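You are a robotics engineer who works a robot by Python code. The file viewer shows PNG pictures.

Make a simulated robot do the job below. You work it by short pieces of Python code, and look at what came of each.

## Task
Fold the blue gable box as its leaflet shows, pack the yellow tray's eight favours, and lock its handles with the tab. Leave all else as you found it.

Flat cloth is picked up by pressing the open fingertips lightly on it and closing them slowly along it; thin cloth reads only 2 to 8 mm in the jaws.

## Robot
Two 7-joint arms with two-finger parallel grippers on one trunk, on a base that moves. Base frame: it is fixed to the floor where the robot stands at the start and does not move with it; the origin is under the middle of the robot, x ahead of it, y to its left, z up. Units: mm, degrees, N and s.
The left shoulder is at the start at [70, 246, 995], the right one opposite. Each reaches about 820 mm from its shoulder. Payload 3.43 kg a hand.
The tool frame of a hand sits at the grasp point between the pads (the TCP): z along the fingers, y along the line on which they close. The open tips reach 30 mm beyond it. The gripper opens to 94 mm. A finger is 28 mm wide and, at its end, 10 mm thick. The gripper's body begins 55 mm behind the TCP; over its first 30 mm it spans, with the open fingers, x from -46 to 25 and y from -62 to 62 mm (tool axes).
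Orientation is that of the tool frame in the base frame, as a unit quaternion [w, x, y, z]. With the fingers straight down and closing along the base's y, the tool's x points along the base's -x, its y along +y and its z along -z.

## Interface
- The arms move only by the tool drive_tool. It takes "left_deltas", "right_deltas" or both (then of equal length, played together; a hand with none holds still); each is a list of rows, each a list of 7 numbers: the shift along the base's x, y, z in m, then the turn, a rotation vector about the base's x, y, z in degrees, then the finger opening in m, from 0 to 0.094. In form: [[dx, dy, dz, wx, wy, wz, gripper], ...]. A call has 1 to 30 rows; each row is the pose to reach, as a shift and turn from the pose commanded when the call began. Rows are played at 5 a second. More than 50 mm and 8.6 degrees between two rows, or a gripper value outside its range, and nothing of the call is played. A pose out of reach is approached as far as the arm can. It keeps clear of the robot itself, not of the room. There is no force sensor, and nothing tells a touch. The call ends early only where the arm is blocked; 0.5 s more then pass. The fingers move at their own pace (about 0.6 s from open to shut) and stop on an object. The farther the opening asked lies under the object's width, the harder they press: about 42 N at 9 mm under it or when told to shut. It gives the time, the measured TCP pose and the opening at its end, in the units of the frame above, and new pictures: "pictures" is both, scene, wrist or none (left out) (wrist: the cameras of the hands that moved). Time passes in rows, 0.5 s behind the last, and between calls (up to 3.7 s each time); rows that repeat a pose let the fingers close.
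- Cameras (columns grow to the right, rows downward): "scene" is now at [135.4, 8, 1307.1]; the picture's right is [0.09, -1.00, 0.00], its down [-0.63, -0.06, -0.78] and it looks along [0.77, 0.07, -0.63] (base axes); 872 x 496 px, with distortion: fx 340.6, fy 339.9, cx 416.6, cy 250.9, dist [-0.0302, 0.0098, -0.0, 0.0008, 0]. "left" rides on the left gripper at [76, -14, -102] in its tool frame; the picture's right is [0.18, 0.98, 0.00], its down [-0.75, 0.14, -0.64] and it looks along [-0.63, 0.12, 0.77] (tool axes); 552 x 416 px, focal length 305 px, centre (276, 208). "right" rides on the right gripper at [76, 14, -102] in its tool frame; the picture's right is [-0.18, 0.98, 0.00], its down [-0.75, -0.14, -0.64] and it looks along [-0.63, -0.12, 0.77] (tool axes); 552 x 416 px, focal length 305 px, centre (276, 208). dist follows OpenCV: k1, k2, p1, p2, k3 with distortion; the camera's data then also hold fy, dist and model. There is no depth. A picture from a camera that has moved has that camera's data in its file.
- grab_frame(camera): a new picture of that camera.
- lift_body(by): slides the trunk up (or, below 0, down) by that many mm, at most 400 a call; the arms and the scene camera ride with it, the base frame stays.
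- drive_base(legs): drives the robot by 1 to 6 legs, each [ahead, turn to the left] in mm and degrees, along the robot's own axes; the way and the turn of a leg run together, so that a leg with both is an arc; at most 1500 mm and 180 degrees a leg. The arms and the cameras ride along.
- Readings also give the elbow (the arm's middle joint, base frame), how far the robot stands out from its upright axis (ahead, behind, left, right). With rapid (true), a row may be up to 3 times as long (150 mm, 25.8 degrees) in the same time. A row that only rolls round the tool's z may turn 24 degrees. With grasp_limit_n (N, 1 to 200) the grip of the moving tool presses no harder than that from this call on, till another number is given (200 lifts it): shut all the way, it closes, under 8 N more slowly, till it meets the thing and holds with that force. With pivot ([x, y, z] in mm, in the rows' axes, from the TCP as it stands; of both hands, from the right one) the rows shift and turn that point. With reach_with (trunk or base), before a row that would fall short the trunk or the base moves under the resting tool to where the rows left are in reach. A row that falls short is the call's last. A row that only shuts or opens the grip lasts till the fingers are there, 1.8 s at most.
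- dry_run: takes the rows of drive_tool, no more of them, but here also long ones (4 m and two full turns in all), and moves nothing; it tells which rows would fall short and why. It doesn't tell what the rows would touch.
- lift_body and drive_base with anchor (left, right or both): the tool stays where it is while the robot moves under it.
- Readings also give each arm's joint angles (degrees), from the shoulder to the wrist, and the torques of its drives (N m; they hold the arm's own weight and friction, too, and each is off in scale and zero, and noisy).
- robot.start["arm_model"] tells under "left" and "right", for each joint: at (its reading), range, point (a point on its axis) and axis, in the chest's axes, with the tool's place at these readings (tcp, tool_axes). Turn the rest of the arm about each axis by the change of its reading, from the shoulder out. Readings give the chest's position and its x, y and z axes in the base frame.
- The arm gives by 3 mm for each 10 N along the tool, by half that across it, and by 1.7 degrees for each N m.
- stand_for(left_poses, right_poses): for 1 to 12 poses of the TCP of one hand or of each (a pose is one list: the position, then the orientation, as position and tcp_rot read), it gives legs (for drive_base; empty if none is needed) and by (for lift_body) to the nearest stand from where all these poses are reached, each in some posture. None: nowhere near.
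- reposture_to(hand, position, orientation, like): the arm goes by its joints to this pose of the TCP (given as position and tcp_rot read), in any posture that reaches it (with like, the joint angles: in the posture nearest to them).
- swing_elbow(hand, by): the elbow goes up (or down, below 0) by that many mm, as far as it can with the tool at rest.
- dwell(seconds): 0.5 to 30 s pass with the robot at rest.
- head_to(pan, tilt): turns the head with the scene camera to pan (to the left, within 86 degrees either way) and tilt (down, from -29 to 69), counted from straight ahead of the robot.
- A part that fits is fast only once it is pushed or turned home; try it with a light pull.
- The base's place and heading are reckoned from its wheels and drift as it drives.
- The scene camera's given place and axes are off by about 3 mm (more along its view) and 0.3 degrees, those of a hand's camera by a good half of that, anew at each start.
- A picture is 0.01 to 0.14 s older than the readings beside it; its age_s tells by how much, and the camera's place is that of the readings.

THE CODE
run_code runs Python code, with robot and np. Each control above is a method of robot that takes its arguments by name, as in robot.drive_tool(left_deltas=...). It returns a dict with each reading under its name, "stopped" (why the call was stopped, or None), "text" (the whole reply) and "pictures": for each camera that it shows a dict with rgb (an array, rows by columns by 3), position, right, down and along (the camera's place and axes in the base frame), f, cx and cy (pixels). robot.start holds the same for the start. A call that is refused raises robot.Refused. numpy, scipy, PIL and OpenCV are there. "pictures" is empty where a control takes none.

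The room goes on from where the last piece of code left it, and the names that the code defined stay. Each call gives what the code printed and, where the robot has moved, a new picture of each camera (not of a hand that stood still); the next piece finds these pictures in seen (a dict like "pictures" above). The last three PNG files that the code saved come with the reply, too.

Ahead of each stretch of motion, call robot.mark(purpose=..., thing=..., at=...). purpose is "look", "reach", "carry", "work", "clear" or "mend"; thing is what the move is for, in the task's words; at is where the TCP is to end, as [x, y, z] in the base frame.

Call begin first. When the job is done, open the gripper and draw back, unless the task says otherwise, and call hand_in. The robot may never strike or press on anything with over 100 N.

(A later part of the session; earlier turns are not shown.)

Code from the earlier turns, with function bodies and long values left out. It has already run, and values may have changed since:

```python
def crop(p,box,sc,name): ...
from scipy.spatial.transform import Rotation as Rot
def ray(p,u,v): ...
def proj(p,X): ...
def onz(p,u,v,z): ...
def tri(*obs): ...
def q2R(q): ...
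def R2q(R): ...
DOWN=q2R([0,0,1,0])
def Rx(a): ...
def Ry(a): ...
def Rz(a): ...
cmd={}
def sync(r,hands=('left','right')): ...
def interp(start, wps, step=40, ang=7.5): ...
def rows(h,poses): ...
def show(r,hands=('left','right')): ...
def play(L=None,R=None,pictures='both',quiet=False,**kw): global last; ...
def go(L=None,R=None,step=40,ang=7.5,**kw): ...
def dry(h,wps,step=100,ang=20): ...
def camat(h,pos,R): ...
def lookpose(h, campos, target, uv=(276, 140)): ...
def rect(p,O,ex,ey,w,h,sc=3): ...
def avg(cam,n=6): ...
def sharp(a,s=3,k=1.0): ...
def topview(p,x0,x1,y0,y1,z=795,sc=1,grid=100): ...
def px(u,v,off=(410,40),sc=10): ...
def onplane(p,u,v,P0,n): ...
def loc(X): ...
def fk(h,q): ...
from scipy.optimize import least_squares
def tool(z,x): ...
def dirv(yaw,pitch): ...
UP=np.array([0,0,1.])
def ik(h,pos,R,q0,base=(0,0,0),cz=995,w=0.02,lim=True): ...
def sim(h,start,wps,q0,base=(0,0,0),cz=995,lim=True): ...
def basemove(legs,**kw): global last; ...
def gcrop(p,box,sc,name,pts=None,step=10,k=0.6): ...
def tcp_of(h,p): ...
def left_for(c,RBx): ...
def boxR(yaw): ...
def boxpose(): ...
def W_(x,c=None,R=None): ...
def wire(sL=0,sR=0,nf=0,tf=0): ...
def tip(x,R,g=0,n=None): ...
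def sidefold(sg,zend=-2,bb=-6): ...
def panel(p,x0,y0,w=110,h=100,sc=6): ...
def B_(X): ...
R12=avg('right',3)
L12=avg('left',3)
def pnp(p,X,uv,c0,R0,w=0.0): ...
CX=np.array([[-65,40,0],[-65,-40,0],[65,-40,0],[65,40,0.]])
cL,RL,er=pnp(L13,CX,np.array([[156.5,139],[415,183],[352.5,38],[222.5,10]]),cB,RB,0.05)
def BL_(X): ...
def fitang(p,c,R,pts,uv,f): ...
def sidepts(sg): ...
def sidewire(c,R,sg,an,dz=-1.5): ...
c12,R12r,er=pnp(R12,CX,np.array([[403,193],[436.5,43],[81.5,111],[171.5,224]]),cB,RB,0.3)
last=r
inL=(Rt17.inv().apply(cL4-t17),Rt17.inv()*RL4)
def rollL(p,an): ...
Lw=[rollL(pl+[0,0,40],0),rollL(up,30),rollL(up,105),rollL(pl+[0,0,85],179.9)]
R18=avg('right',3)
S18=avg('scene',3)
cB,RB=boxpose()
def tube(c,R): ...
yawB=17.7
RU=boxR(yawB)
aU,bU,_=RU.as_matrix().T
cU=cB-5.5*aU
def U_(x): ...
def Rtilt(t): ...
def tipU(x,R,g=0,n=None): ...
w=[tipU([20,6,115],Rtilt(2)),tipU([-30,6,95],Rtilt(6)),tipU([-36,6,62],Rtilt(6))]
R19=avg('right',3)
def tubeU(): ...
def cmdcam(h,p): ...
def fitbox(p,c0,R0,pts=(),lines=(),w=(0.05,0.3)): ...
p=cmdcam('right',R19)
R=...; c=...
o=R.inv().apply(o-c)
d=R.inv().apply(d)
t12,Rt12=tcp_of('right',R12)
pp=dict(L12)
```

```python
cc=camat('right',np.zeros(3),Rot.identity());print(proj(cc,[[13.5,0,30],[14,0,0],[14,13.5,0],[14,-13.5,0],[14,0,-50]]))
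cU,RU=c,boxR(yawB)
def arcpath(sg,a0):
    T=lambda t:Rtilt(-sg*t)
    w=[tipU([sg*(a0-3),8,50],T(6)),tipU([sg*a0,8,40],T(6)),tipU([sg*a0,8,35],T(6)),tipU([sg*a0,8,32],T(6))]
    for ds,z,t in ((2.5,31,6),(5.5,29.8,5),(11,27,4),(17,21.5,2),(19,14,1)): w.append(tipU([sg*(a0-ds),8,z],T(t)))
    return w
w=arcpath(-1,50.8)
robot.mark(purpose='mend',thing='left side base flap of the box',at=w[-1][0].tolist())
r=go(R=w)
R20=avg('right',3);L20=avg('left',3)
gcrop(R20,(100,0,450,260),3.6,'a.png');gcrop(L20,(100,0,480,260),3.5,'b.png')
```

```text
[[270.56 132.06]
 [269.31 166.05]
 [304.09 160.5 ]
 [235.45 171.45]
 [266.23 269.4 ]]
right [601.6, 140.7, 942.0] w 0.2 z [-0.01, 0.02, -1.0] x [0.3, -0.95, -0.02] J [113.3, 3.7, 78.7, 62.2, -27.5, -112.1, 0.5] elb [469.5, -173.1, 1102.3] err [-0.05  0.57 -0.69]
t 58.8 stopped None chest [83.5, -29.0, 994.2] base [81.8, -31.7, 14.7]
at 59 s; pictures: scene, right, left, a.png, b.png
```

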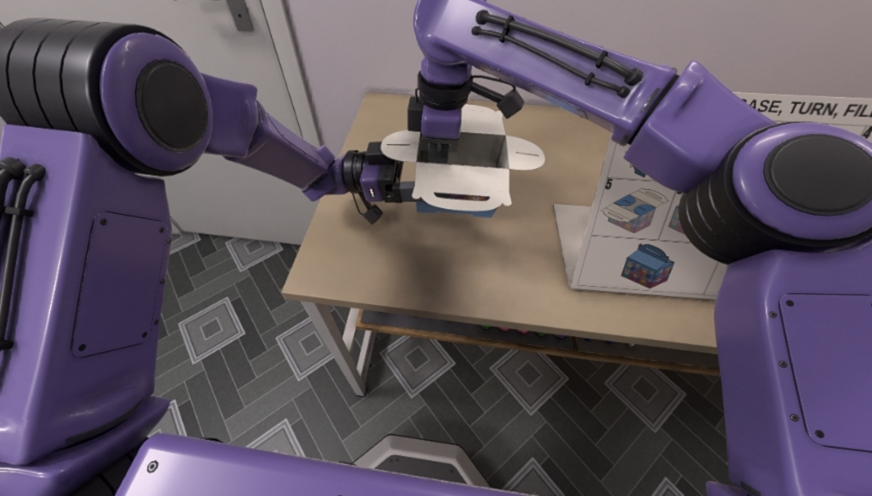

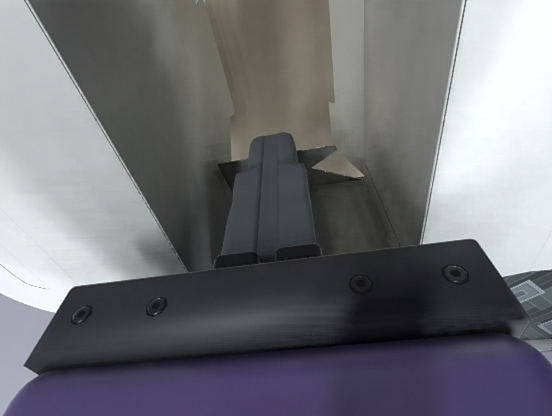

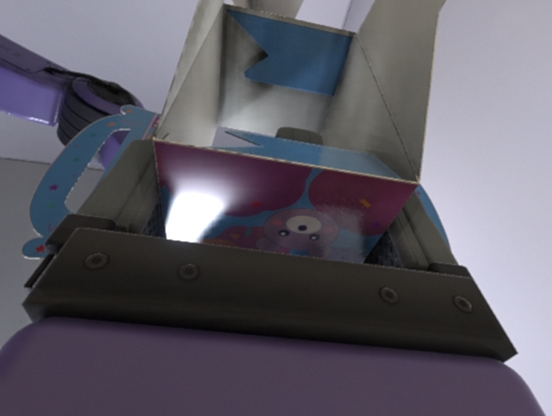

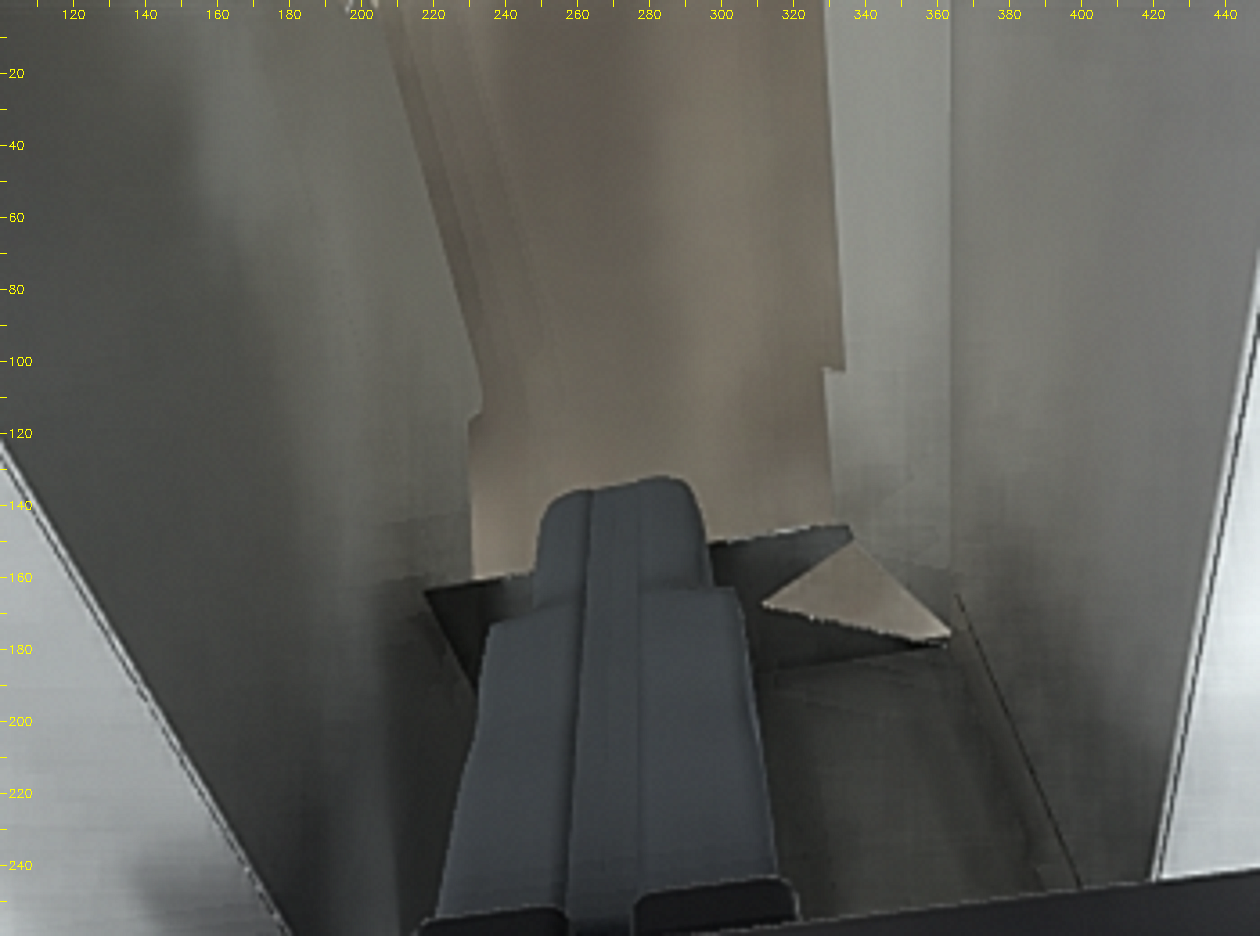

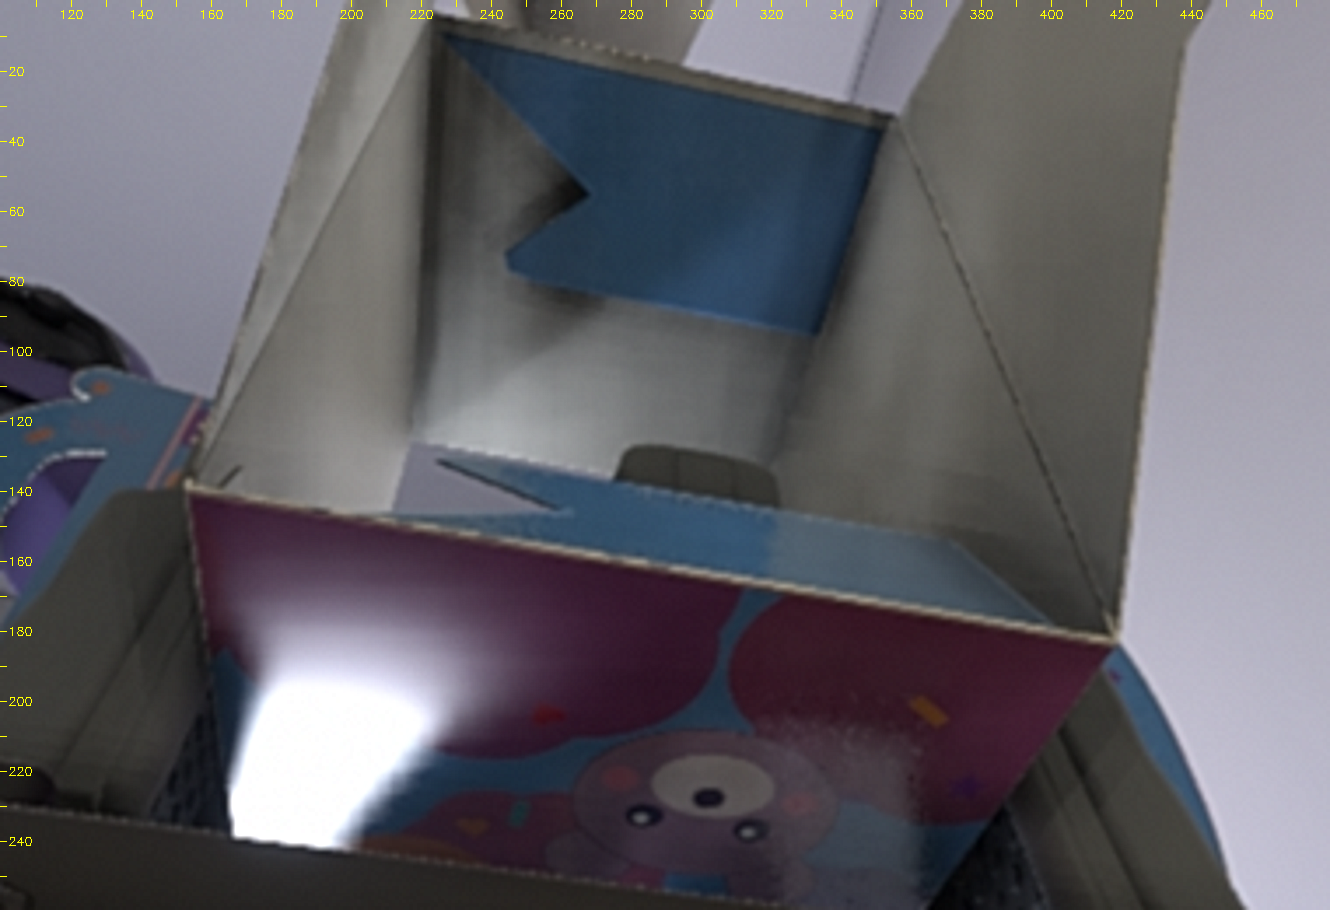

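```python
def lfit(p,cs):
    t,Rt=tcp_of('left',p)
    c,R,er=pnp(p,CX,np.array(cs,float),t+Rt.apply(inL[0]),Rt*inL[1],0.05)
    return c,R,(Rt.inv().apply(c-t),Rt.inv()*R)
def side_angle(p,c,R,sg,uv,k=1):
    o=least_squares(lambda x:proj(p,sidewire(c,R,sg,x[0]))[k]-uv,[90.]);return round(o.x[0],1),o.fun
c20,R20b,in20=lfit(L20,[[153,138],[419,182.5],[355.5,33],[224.5,5]])
print('slip',inL[1].inv().apply(in20[0]-inL[0]),(inL[1].inv()*in20[1]).as_rotvec(degrees=True))
print(side_angle(L20,c20,R20b,-1,(371,153.5)))
p=cmdcam('right',R20)
c,R=fitbox(p,cU,RU,[([-64.7,-39.8,0],(366,177)),],[([-65,39.8,80],[0,39.8,80],(100,124)),([-65,39.8,80],[0,39.8,80],(180,259)),([-65,-39.8,80],[0,-39.8,80],(420.5,244)),([-65,-39.8,80],[0,-39.8,80],(449,88))],w=(0.1,1.5))
w=[tipU([-35,8,5],Rtilt(0)),tipU([-41,8,-1],Rtilt(0)),tipU([-43,8,-4],Rtilt(0))]
r=go(R=w)
L21=avg('left',3);gcrop(L21,(100,0,480,260),3.5,'b.png')
```

```text
slip [-2.18  0.15  3.5 ] [-0.06 -0.76 -0.1 ]
(np.float64(112.4), array([-1.73, -0.55]))
shift [-0.57  0.37 -4.1 ] turn [-0.34  0.37 -0.06] res [-0.37 -0.01  0.27 -0.43 -0.03 -0.09]
right [599.4, 152.4, 925.2] w 0.2 z [-0.0, 0.0, -1.0] x [0.3, -0.95, -0.0] J [112.1, 1.1, 77.5, 60.5, -28.9, -110.7, 0.1] elb [469.0, -158.8, 1098.2] err [1.31 1.11 0.5 ]
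t 60.0 stopped None chest [83.4, -28.8, 994.2] base [81.8, -31.7, 14.7]
at 60 s; pictures: scene, right, b.png
```

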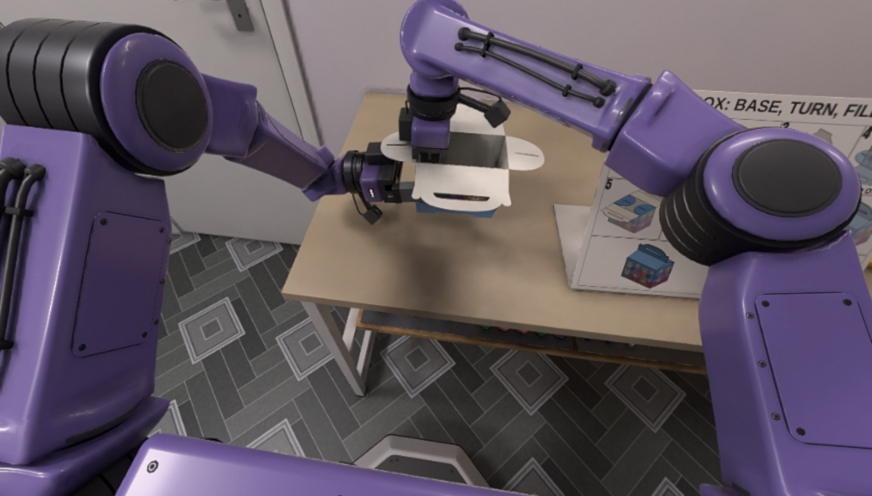

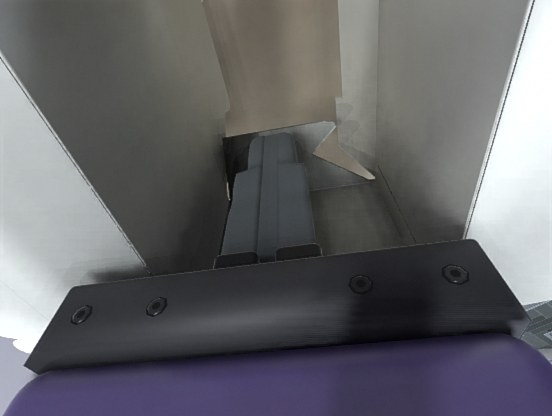

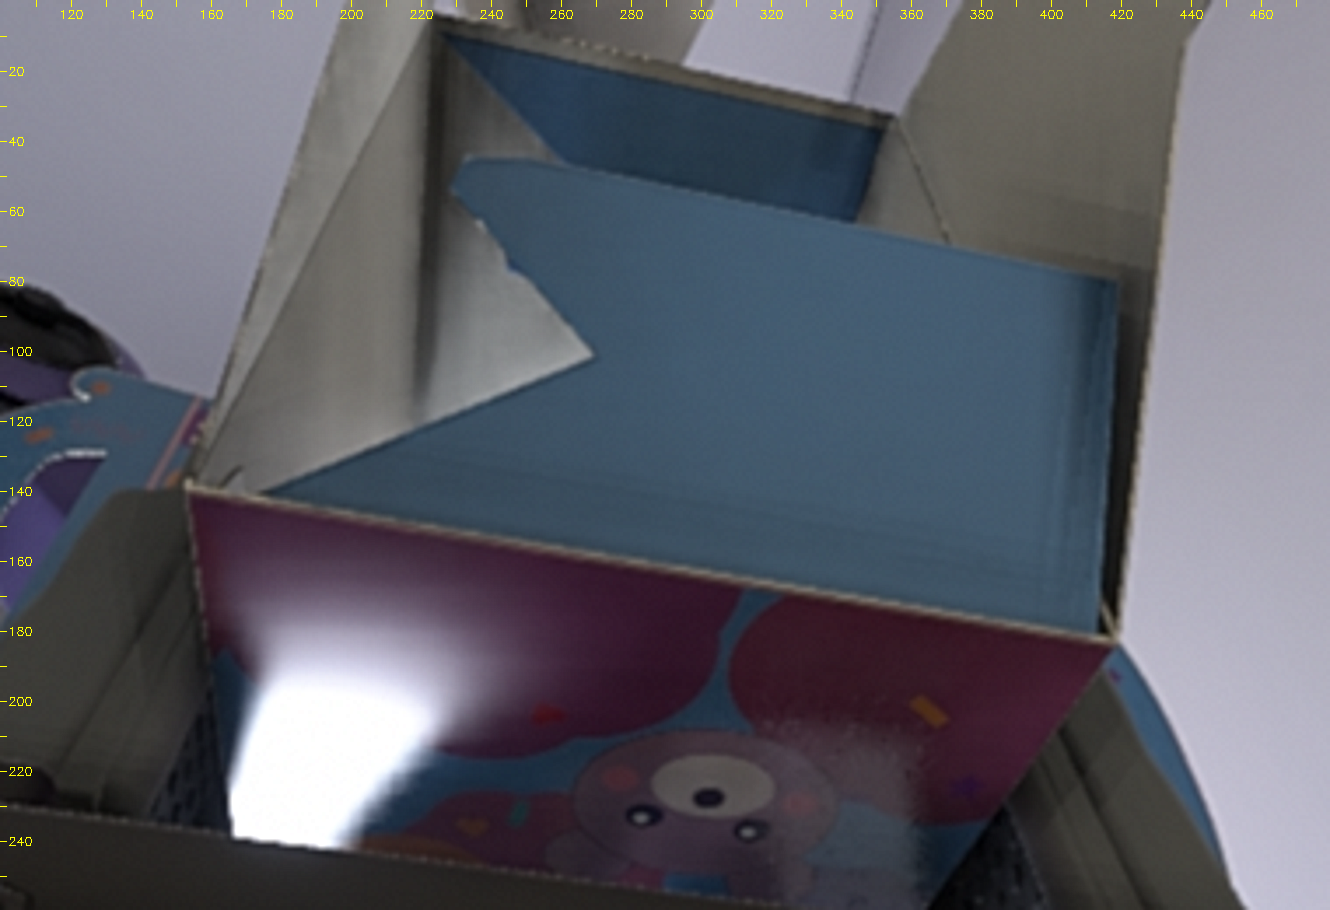

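```python
print(side_angle(L21,c20,R20b,-1,(419,80)))
cU=cU+RU.apply([-1.2,0.3,-3.8])
w=[tipU([-36,8,22],Rtilt(0)),tipU([-10,8,46],Rtilt(-2)),tipU([30,8,50],Rtilt(-6))]
robot.mark(purpose='mend',thing='right side base flap of the box',at=w[-1][0].tolist())
r=go(R=w)
L22=avg('left',3);R22=avg('right',3);gcrop(L22,(100,0,480,260),3.5,'b.png')
```

```text
(np.float64(49.9), array([-2.75, -3.45]))
right [618.5, 85.6, 977.1] w 0.2 z [0.03, -0.1, -0.99] x [0.3, -0.95, 0.1] J [118.9, 8.2, 75.5, 64.7, -21.9, -121.6, 2.2] elb [467.6, -195.0, 1130.0] err [-0.75 -0.37  2.37]
t 61.2 stopped None chest [83.4, -28.8, 994.6] base [81.8, -31.7, 14.7]
at 61 s; pictures: scene, right, b.png
```

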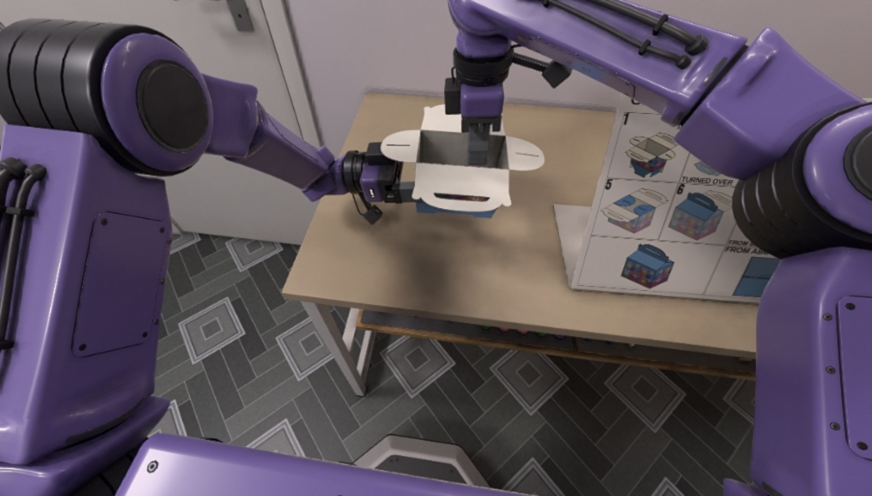

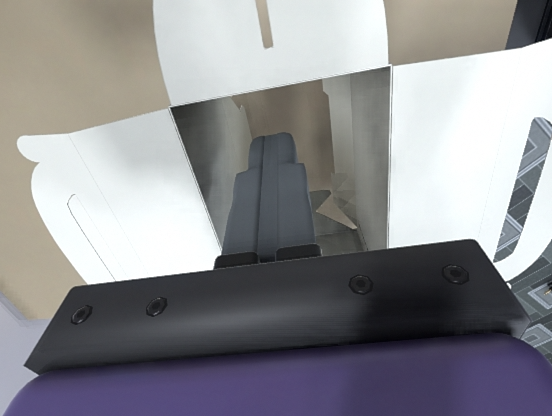

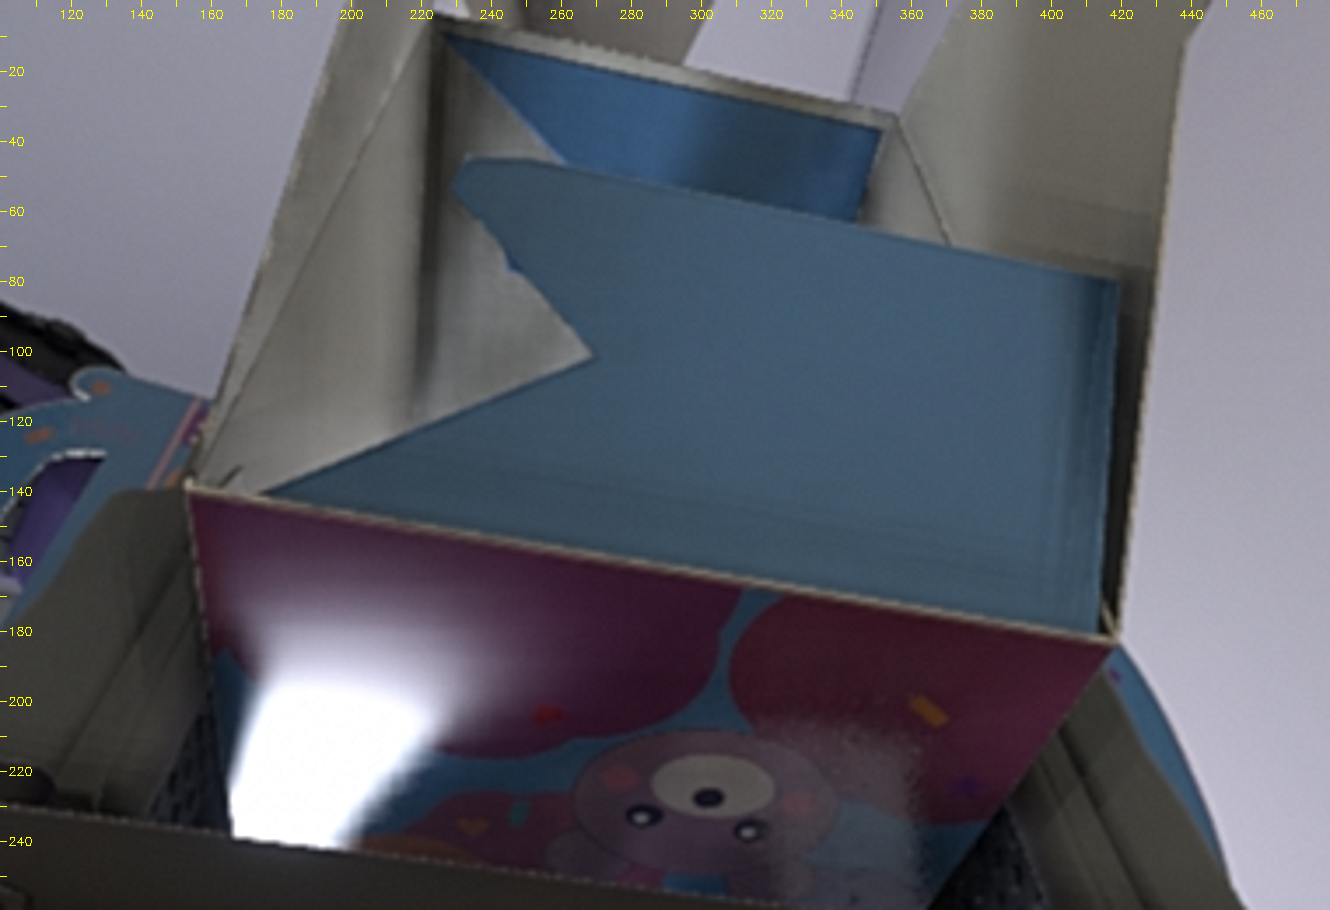

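```python
gcrop(R22,(150,40,430,270),4.5,'a.png')
o,d=ray(L20,299,128.5);o=R20b.inv().apply(o-c20);d=R20b.inv().apply(d)
for aa in (-20,-18,-16): print(o+d*(aa-o[0])/d[0])
p=cmdcam('right',R22)
c,R=fitbox(p,cU,RU,[([64.7,39.8,80],(170,106.5)),([64.7,-39.8,80],(391.5,66.5))],[([-65,39.8,80],[0,39.8,80],(221,253)),([-65,-39.8,80],[0,-39.8,80],(387.5,247))],w=(0.1,1.5))
```

```text
[-20.    -6.88 -17.02]
[-18.    -7.22 -18.27]
[-16.    -7.55 -19.53]
shift [ 1.59  1.01 -4.2 ] turn [-0.05  0.77 -0.41] res [-0.74  0.39  0.49 -0.08 -1.06  0.69]
at 61 s; pictures: a.png
```

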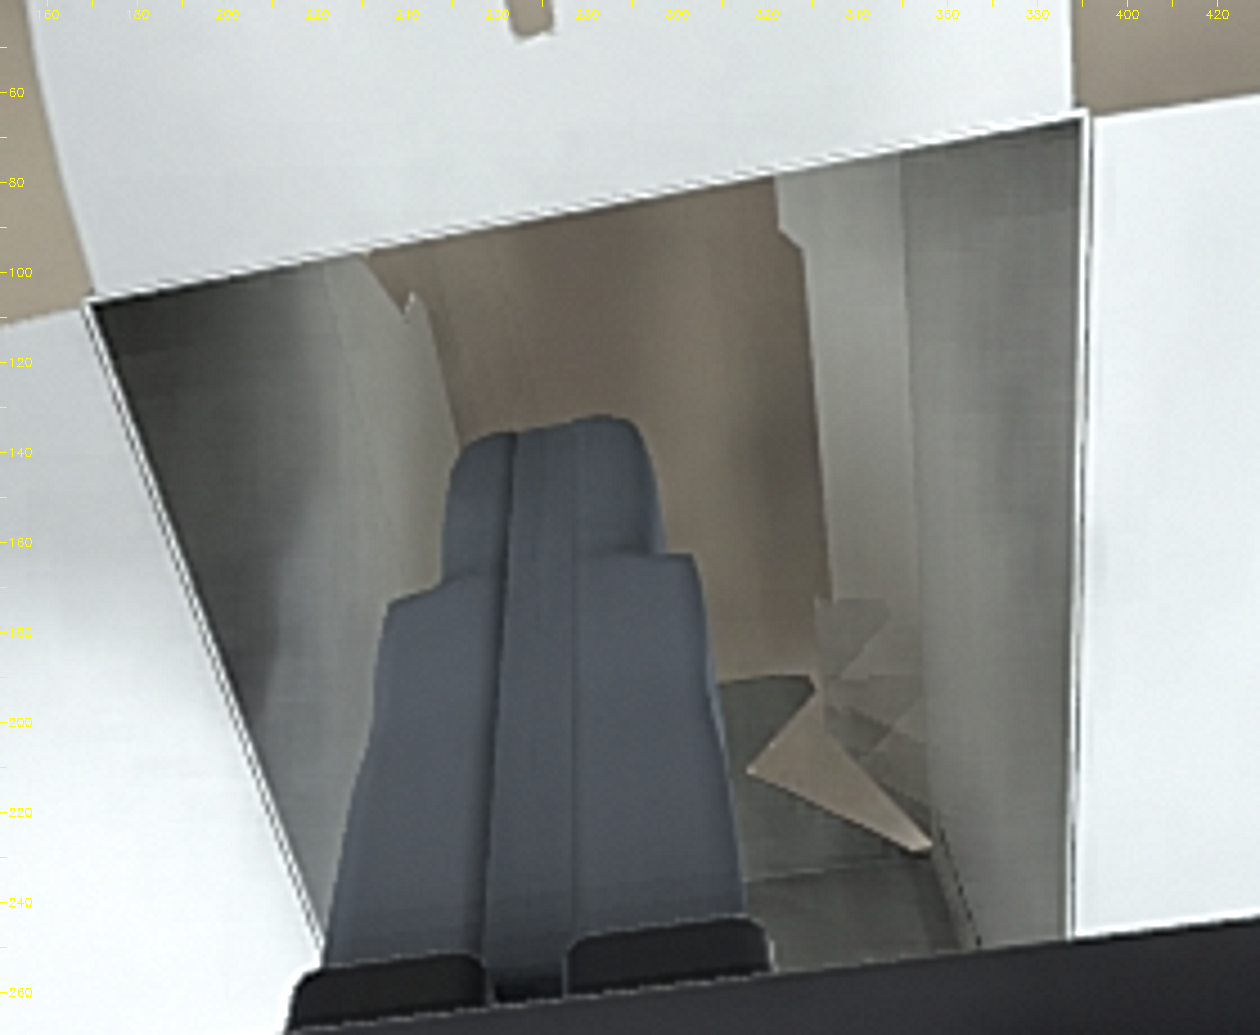

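```python
cU=cU+RU.apply([1.0,0.5,-3.8])
w=arcpath(1,50.0)
w=[(p+[0,0,1.0],R,g) for p,R,g in w]
robot.mark(purpose='mend',thing='right side base flap of the box',at=w[-1][0].tolist())
r=go(R=w)
L23=avg('left',3);R23=avg('right',3);gcrop(L23,(100,0,480,260),3.5,'b.png')
```

```text
right [621.3, 85.4, 937.1] w 0.2 z [0.0, -0.02, -1.0] x [0.3, -0.95, 0.02] J [113.3, 12.9, 78.2, 70.4, -29.7, -113.7, 0.0] elb [482.7, -217.1, 1101.7] err [0.17 3.67 1.01]
t 63.6 stopped None chest [83.7, -27.7, 992.9] base [81.8, -31.7, 14.7]
at 64 s; pictures: scene, right, b.png
```

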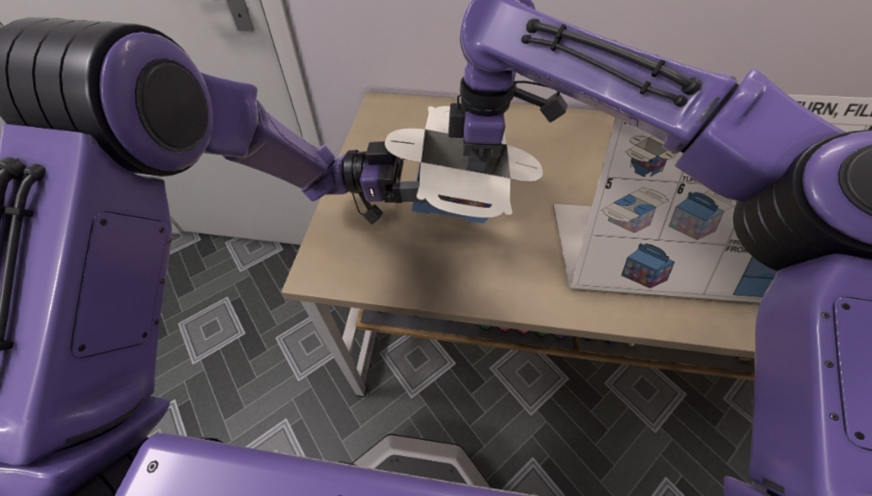

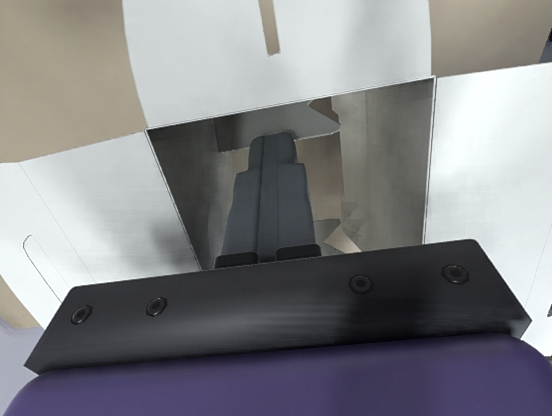

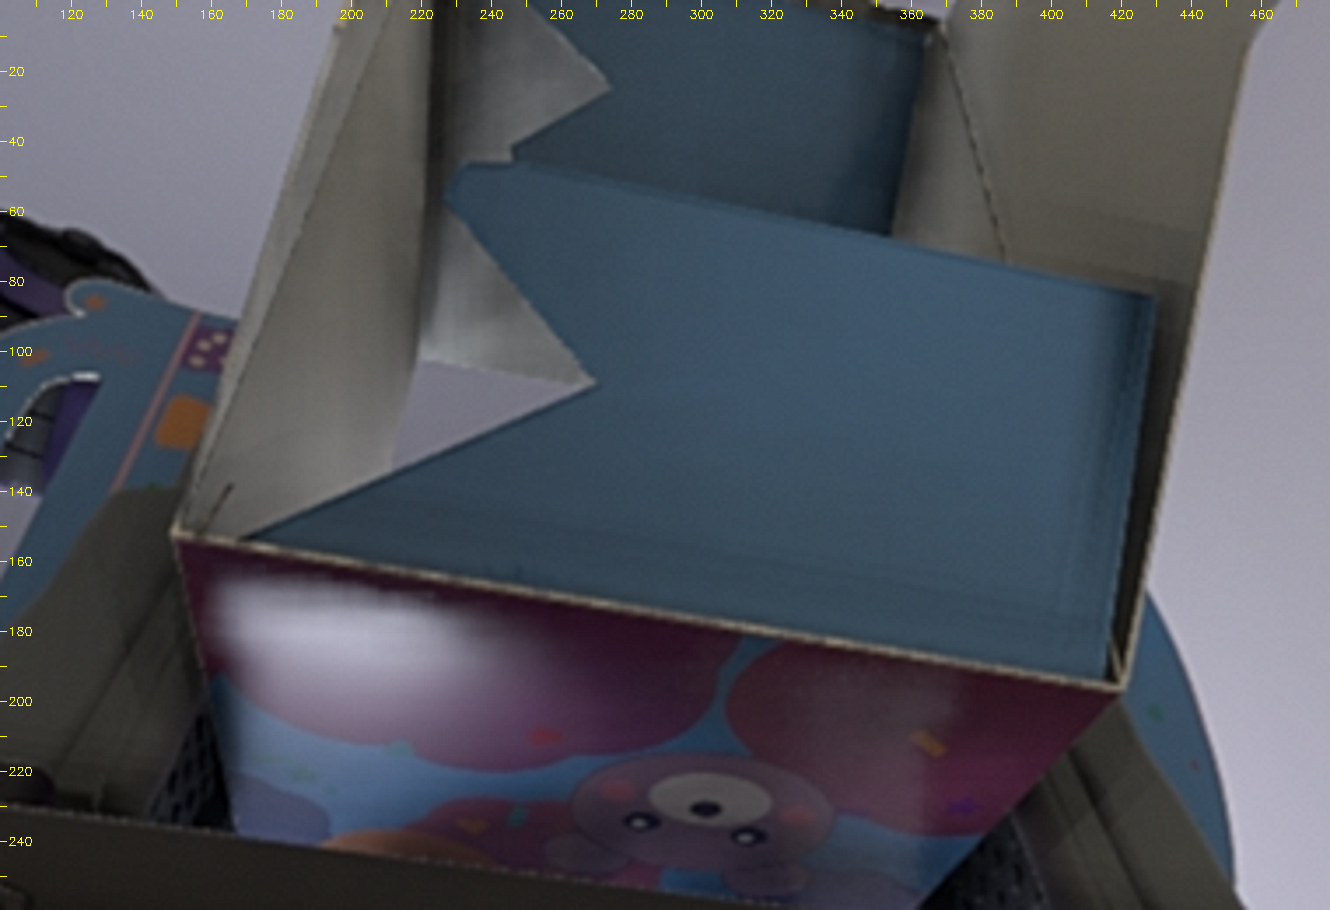

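```python
t,Rt=tcp_of('left',L23)
c23,R23b=fitbox(L23,t+Rt.apply(in20[0]),Rt*in20[1],[(CX[0],(149,152)),(CX[1],(422,196.5)),(CX[2],(368,5.5))],[(CX[0],CX[3],(210,5))],w=(0.02,0.02))
in23=(Rt.inv().apply(c23-t),Rt.inv()*R23b)
print(side_angle(L23,c23,R23b,-1,(430,84)),side_angle(L23,c23,R23b,1,(274,25),4),side_angle(L23,c23,R23b,1,(246,42),3))
p=cmdcam('right',R23)
c,R=fitbox(p,cU+[0,0,-6],Rot.from_rotvec(bU*np.radians(9))*RU,[([64.7,39.8,80],(145,130)),([64.7,-39.8,80],(436,76))],[([-65,39.8,80],[0,39.8,80],(200,270)),([-65,-39.8,80],[0,-39.8,80],(424,244))],w=(0.1,0.5))
print('tip in box',R.inv().apply(cmd['right'][0]+cmd['right'][1].apply([0,0,30])-c))
flip=Rx(180)
gcrop(R23,(130,50,450,270),4,'a.png',[sidewire(c,R*flip,1,an) for an in (120,)])
```

```text
shift [-5.48 -0.03  7.44] turn [ 0.29 -7.6   0.31] res [ 0.24  0.35 -0.17 -0.54  1.09  0.79  1.12]
(np.float64(50.3), array([-1.67, -3.15])) (np.float64(129.2), array([1.23, 0.25])) (np.float64(120.9), array([-0.46, -0.02]))
shift [-2.74 -1.15  2.3 ] turn [ 0.69  0.34 -0.02] res [-0.2  -0.1  -0.06  0.14 -0.24 -0.1 ]
tip in box [29.93  9.44 23.36]
at 64 s; pictures: a.png
```

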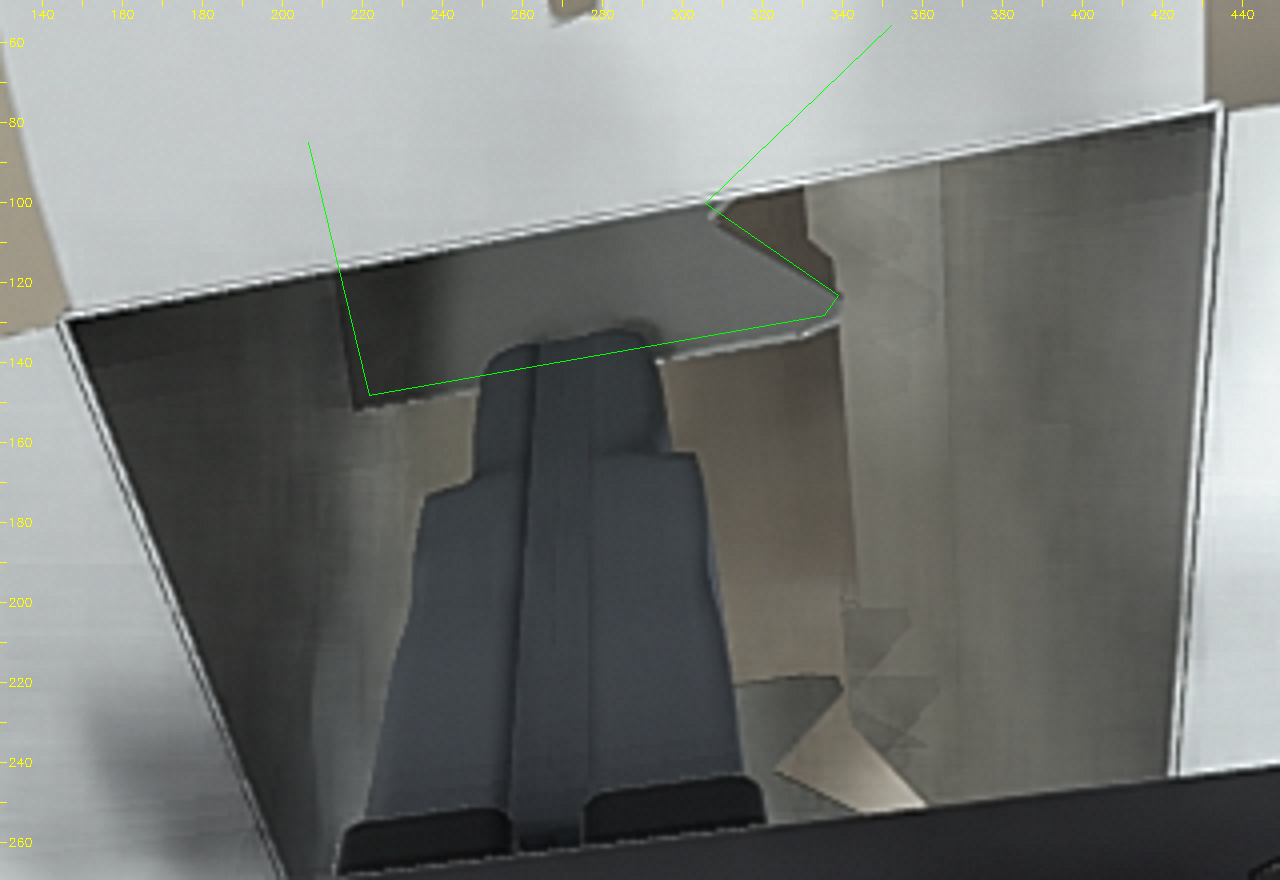

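```python
cU,RU=c,R
w=[tipU([25,9,20],Rtilt(3)),tipU([25,9,12],Rtilt(6)),tipU([27,9,4],Rtilt(8))]
robot.mark(purpose='mend',thing='right side base flap of the box',at=w[-1][0].tolist())
pl,Rl1,_=cmd['left']
r=play([(pl,Rl1,0)],interp(cmd['right'],[(None,None,0)]+w),grasp_limit_n=18)
L24=avg('left',3);R24=avg('right',3);gcrop(L24,(100,0,480,260),3.5,'b.png');gcrop(R24,(130,50,450,270),4,'a.png')
```

```text
left [592.5, 145.9, 930.6] w 81.9 z [0.29, -0.95, 0.12] x [0.03, -0.11, -0.99] J [131.3, -1.2, 1.9, 95.4, 134.6, -112.7, -107.3] elb [319.6, 281.1, 1160.1] err [ 0.72  2.01 -1.4 ]
right [621.4, 84.8, 917.0] w 0.2 z [-0.04, 0.13, -0.99] x [0.3, -0.94, -0.14] J [109.4, 18.9, 81.1, 75.9, -34.5, -103.7, -4.8] elb [491.2, -245.6, 1085.4] err [ 0.87  1.86 -0.17]
t 65.0 stopped None chest [84.0, -28.0, 992.9] base [81.8, -31.7, 14.7]
at 65 s; pictures: scene, right, b.png, a.png
```

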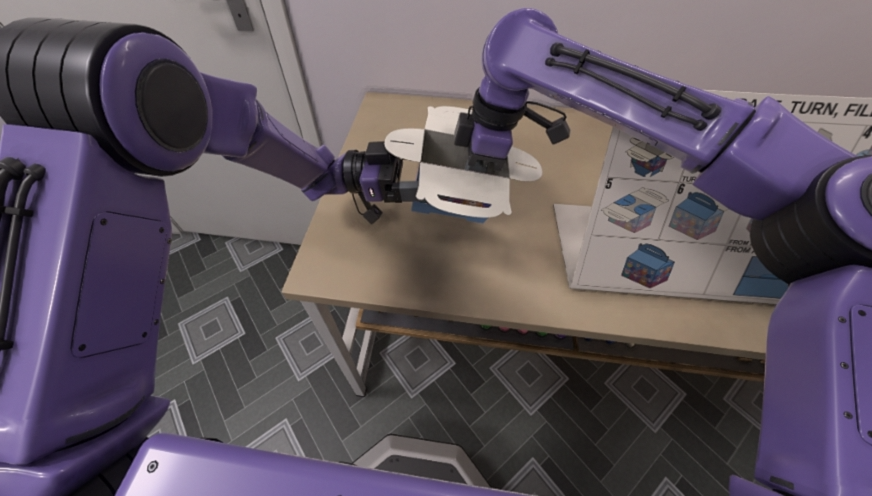

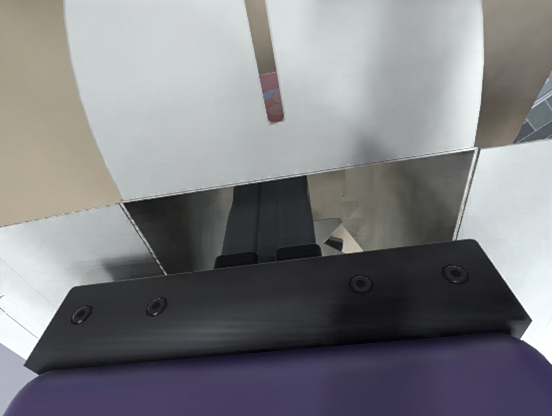

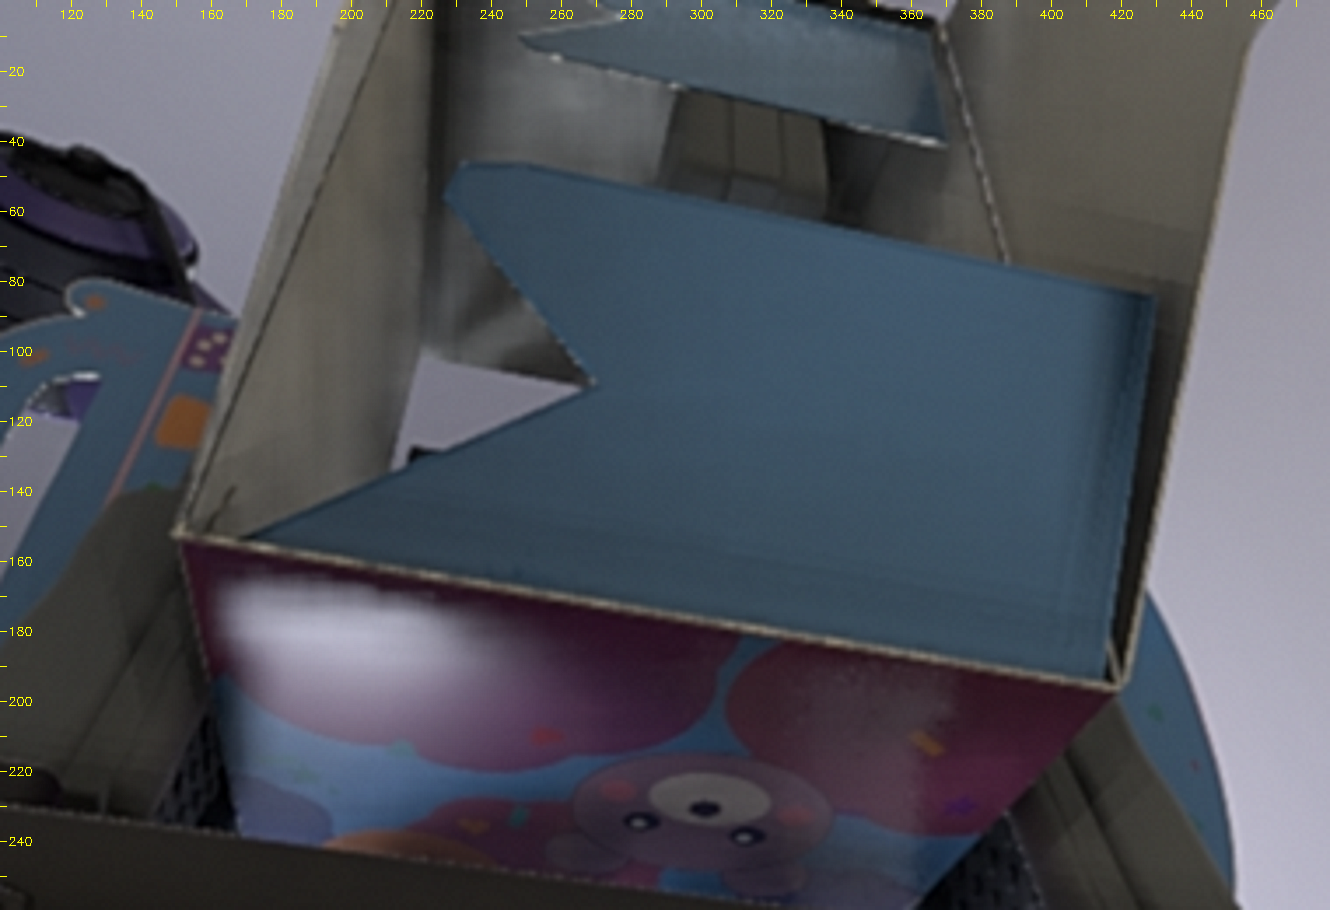

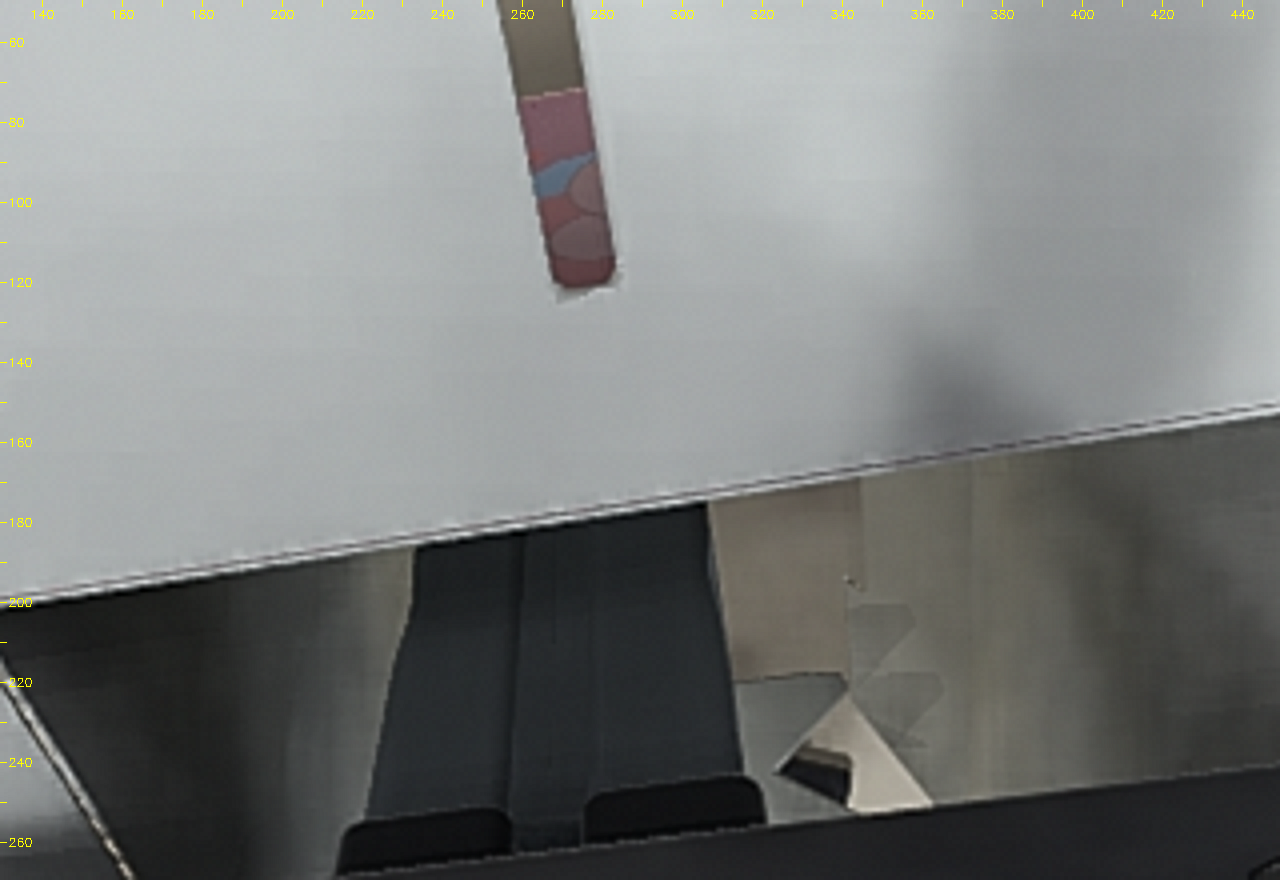

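```python
print(side_angle(L24,c23,R23b,1,(370,41.5)))
o,d=ray(L24,313,52);o=R23b.inv().apply(o-c23);d=R23b.inv().apply(d)
print(o+d*(13.5-o[0])/d[0])
w=[tipU([22,9,40],Rtilt(6)),tipU([18,5,70],Rtilt(4))]
robot.mark(purpose='clear',thing='blue gable box',at=w[-1][0].tolist())
r=go(R=w)
L25=avg('left',3);gcrop(L25,(100,0,480,260),3.5,'b.png')
```

```text
(np.float64(92.7), array([-5.68, -2.43]))
[ 13.5  -10.63  -6.  ]
right [613.6, 82.6, 985.6] w 0.2 z [-0.02, 0.07, -1.0] x [0.3, -0.95, -0.07] J [116.8, 15.1, 81.0, 70.0, -24.3, -115.3, -0.1] elb [473.9, -231.6, 1122.7] err [-2.28  0.87  1.67]
t 66.1 stopped None chest [82.8, -28.7, 995.0] base [81.8, -31.7, 14.7]
at 66 s; pictures: scene, right, b.png
```

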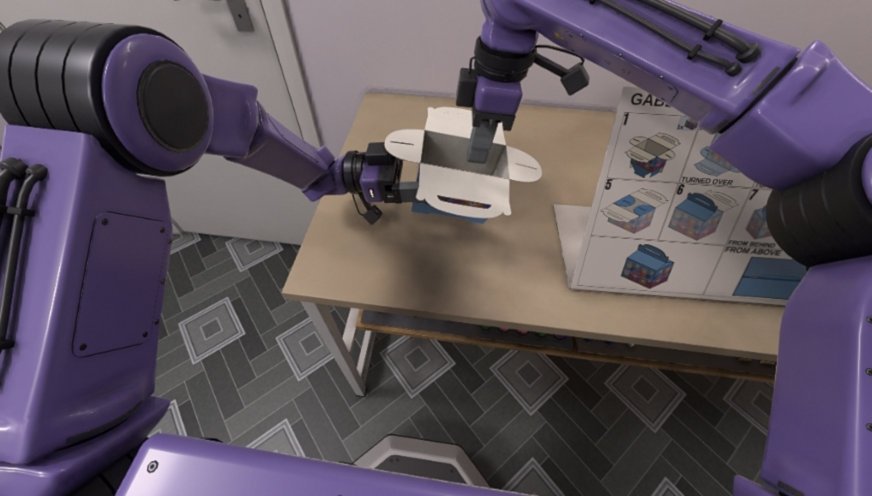

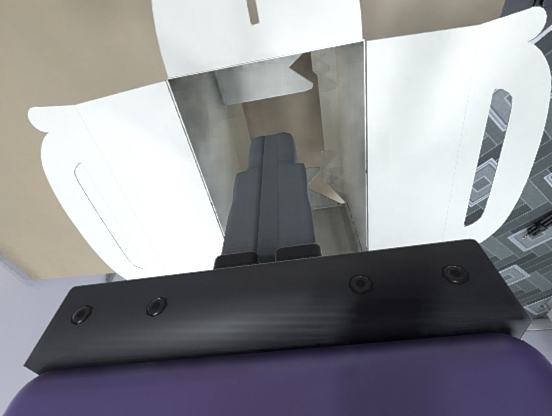

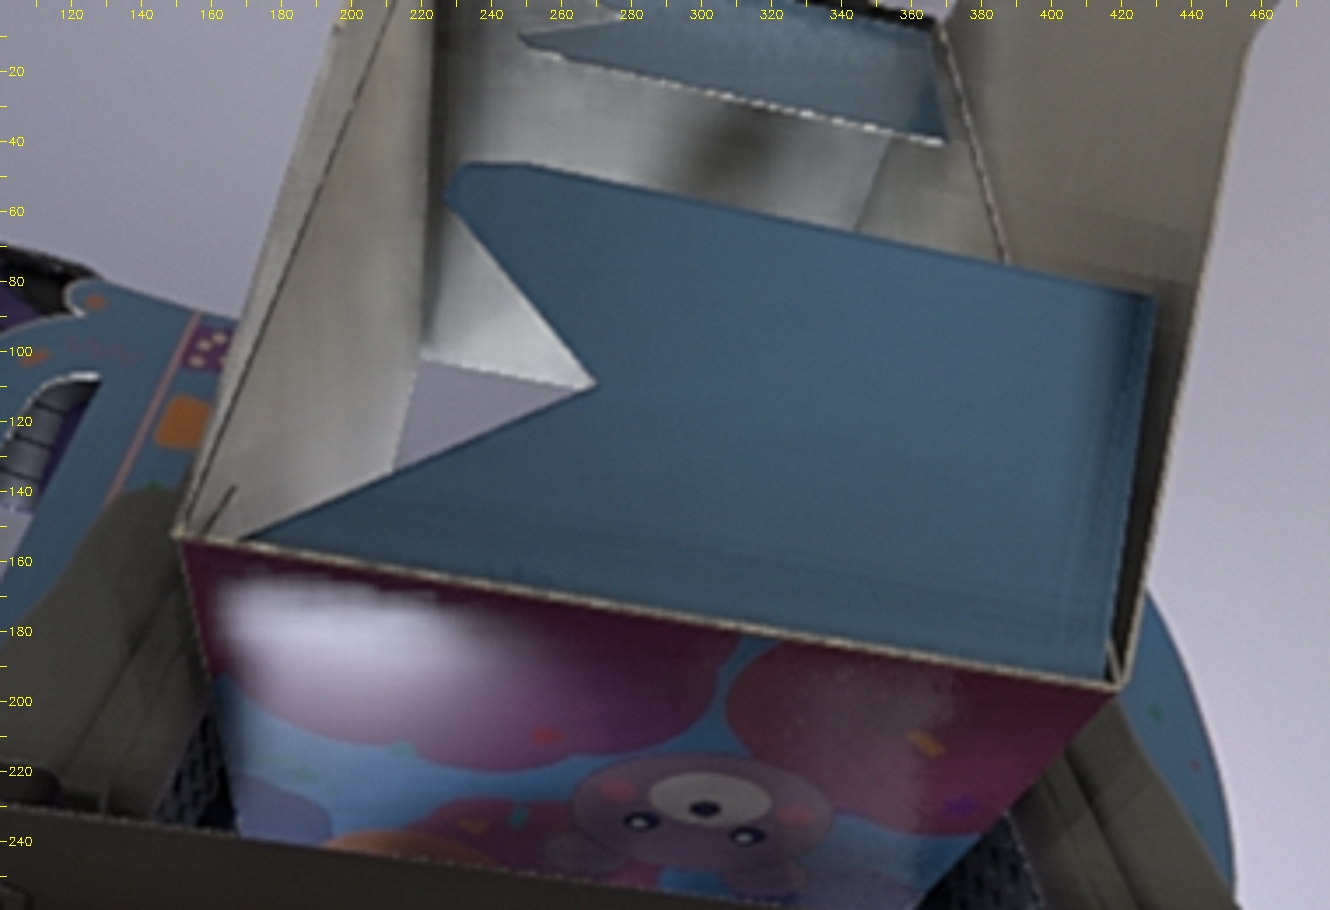

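```python
inL_old=inL;inL=in23
RB=boxR(yawB);cB=np.array([605,101,879.])
pd,Rd=left_for(cB,RB);print(pd,Rd.apply([0,0,1]))
a=RB.as_matrix()[:,0];b=RB.as_matrix()[:,1]
Rf=Rz(yawB)*Ry(-12)*DOWN
Rn5=tool(dirv(yawB-90,5),UP);pn=cB-46*a+[0,0,-33]
def mid(an,p,f): 
    R0_=Rot.from_rotvec(a*np.radians(an))*Rd;return (np.array(p,float),R0_,0)
Lw=[(cmd['left'][0],cmd['left'][1],0,3),(pd+[0,0,105],Rot.from_rotvec(a*np.radians(105))*Rot.from_rotvec(-b*np.radians(0))*Rd,0),mid(30,pd+[0,0,105],0),mid(0,pd+[0,0,35],0),(pd+[0,0,8],Rd,0),(pd,Rd,0)]
sim('left',cmd['left'],Lw,last['left_joint angles'],last['robot x, y, heading'])
Lp=interp(cmd['left'],Lw,40,8.4)
# lowest point of the box's flaps on the way
pts=np.array([[x,y,z] for x in(-65,65) for y,z in((120,-80),(-120,-80),(40,41),(-40,49))]+[[123,0,-80],[-123,0,-80]])
print([round(float((p+R.apply(inL[0])+(R*inL[1]).apply(pts))[:,2].min())) for p,R,g in Lp])
print([round(float((p+R.apply(inL[0])+(R*inL[1]).apply(pts))[:,2].max())) for p,R,g in Lp])
print([round(float((p+R.apply([76,-14,-102]))[2])) for p,R,g in Lp])
```

```text
[589.63 143.48 842.16] [ 0.29 -0.92 -0.27]
[ 131.   -1.    2.   95.  135. -113. -107.] err 0.0 elb [ 319.  279. 1162.] wr [535. 324. 909.]
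[140.   6.   8. 109. 131. -90. -50.] err 0.0 elb [ 280.  302. 1198.] wr [487. 303. 934.]
[146.   5.   7. 104. 107. -77.  34.] err 0.0 elb [ 262.  292. 1217.] wr [510. 310. 991.]
[133.   5.   8.  96. 101. -80.  63.] err 0.0 elb [ 304.  304. 1172.] wr [534. 318. 928.]
[129.   5.   7.  95. 102. -80.  60.] err 0.0 elb [ 316.  306. 1156.] wr [534. 318. 901.]
[128.   5.   7.  95. 102. -80.  59.] err 0.0 elb [ 319.  306. 1151.] wr [534. 318. 893.]
[831, 831, 831, 829, 830, 833, 837, 844, 853, 862, 852, 844, 835, 828, 823, 821, 822, 826, 832, 840, 851, 845, 840, 836, 834, 807, 799]
[986, 986, 986, 996, 1014, 1029, 1043, 1055, 1064, 1071, 1075, 1076, 1073, 1068, 1060, 1049, 1037, 1026, 1031, 1034, 1035, 1018, 998, 977, 963, 936, 928]
[844, 844, 844, 848, 853, 860, 869, 880, 892, 906, 920, 935, 950, 964, 978, 992, 1005, 1016, 1026, 1035, 1041, 1028, 1013, 996, 978, 951, 943]
at 66 s; pictures: none, as the robot has not moved
```

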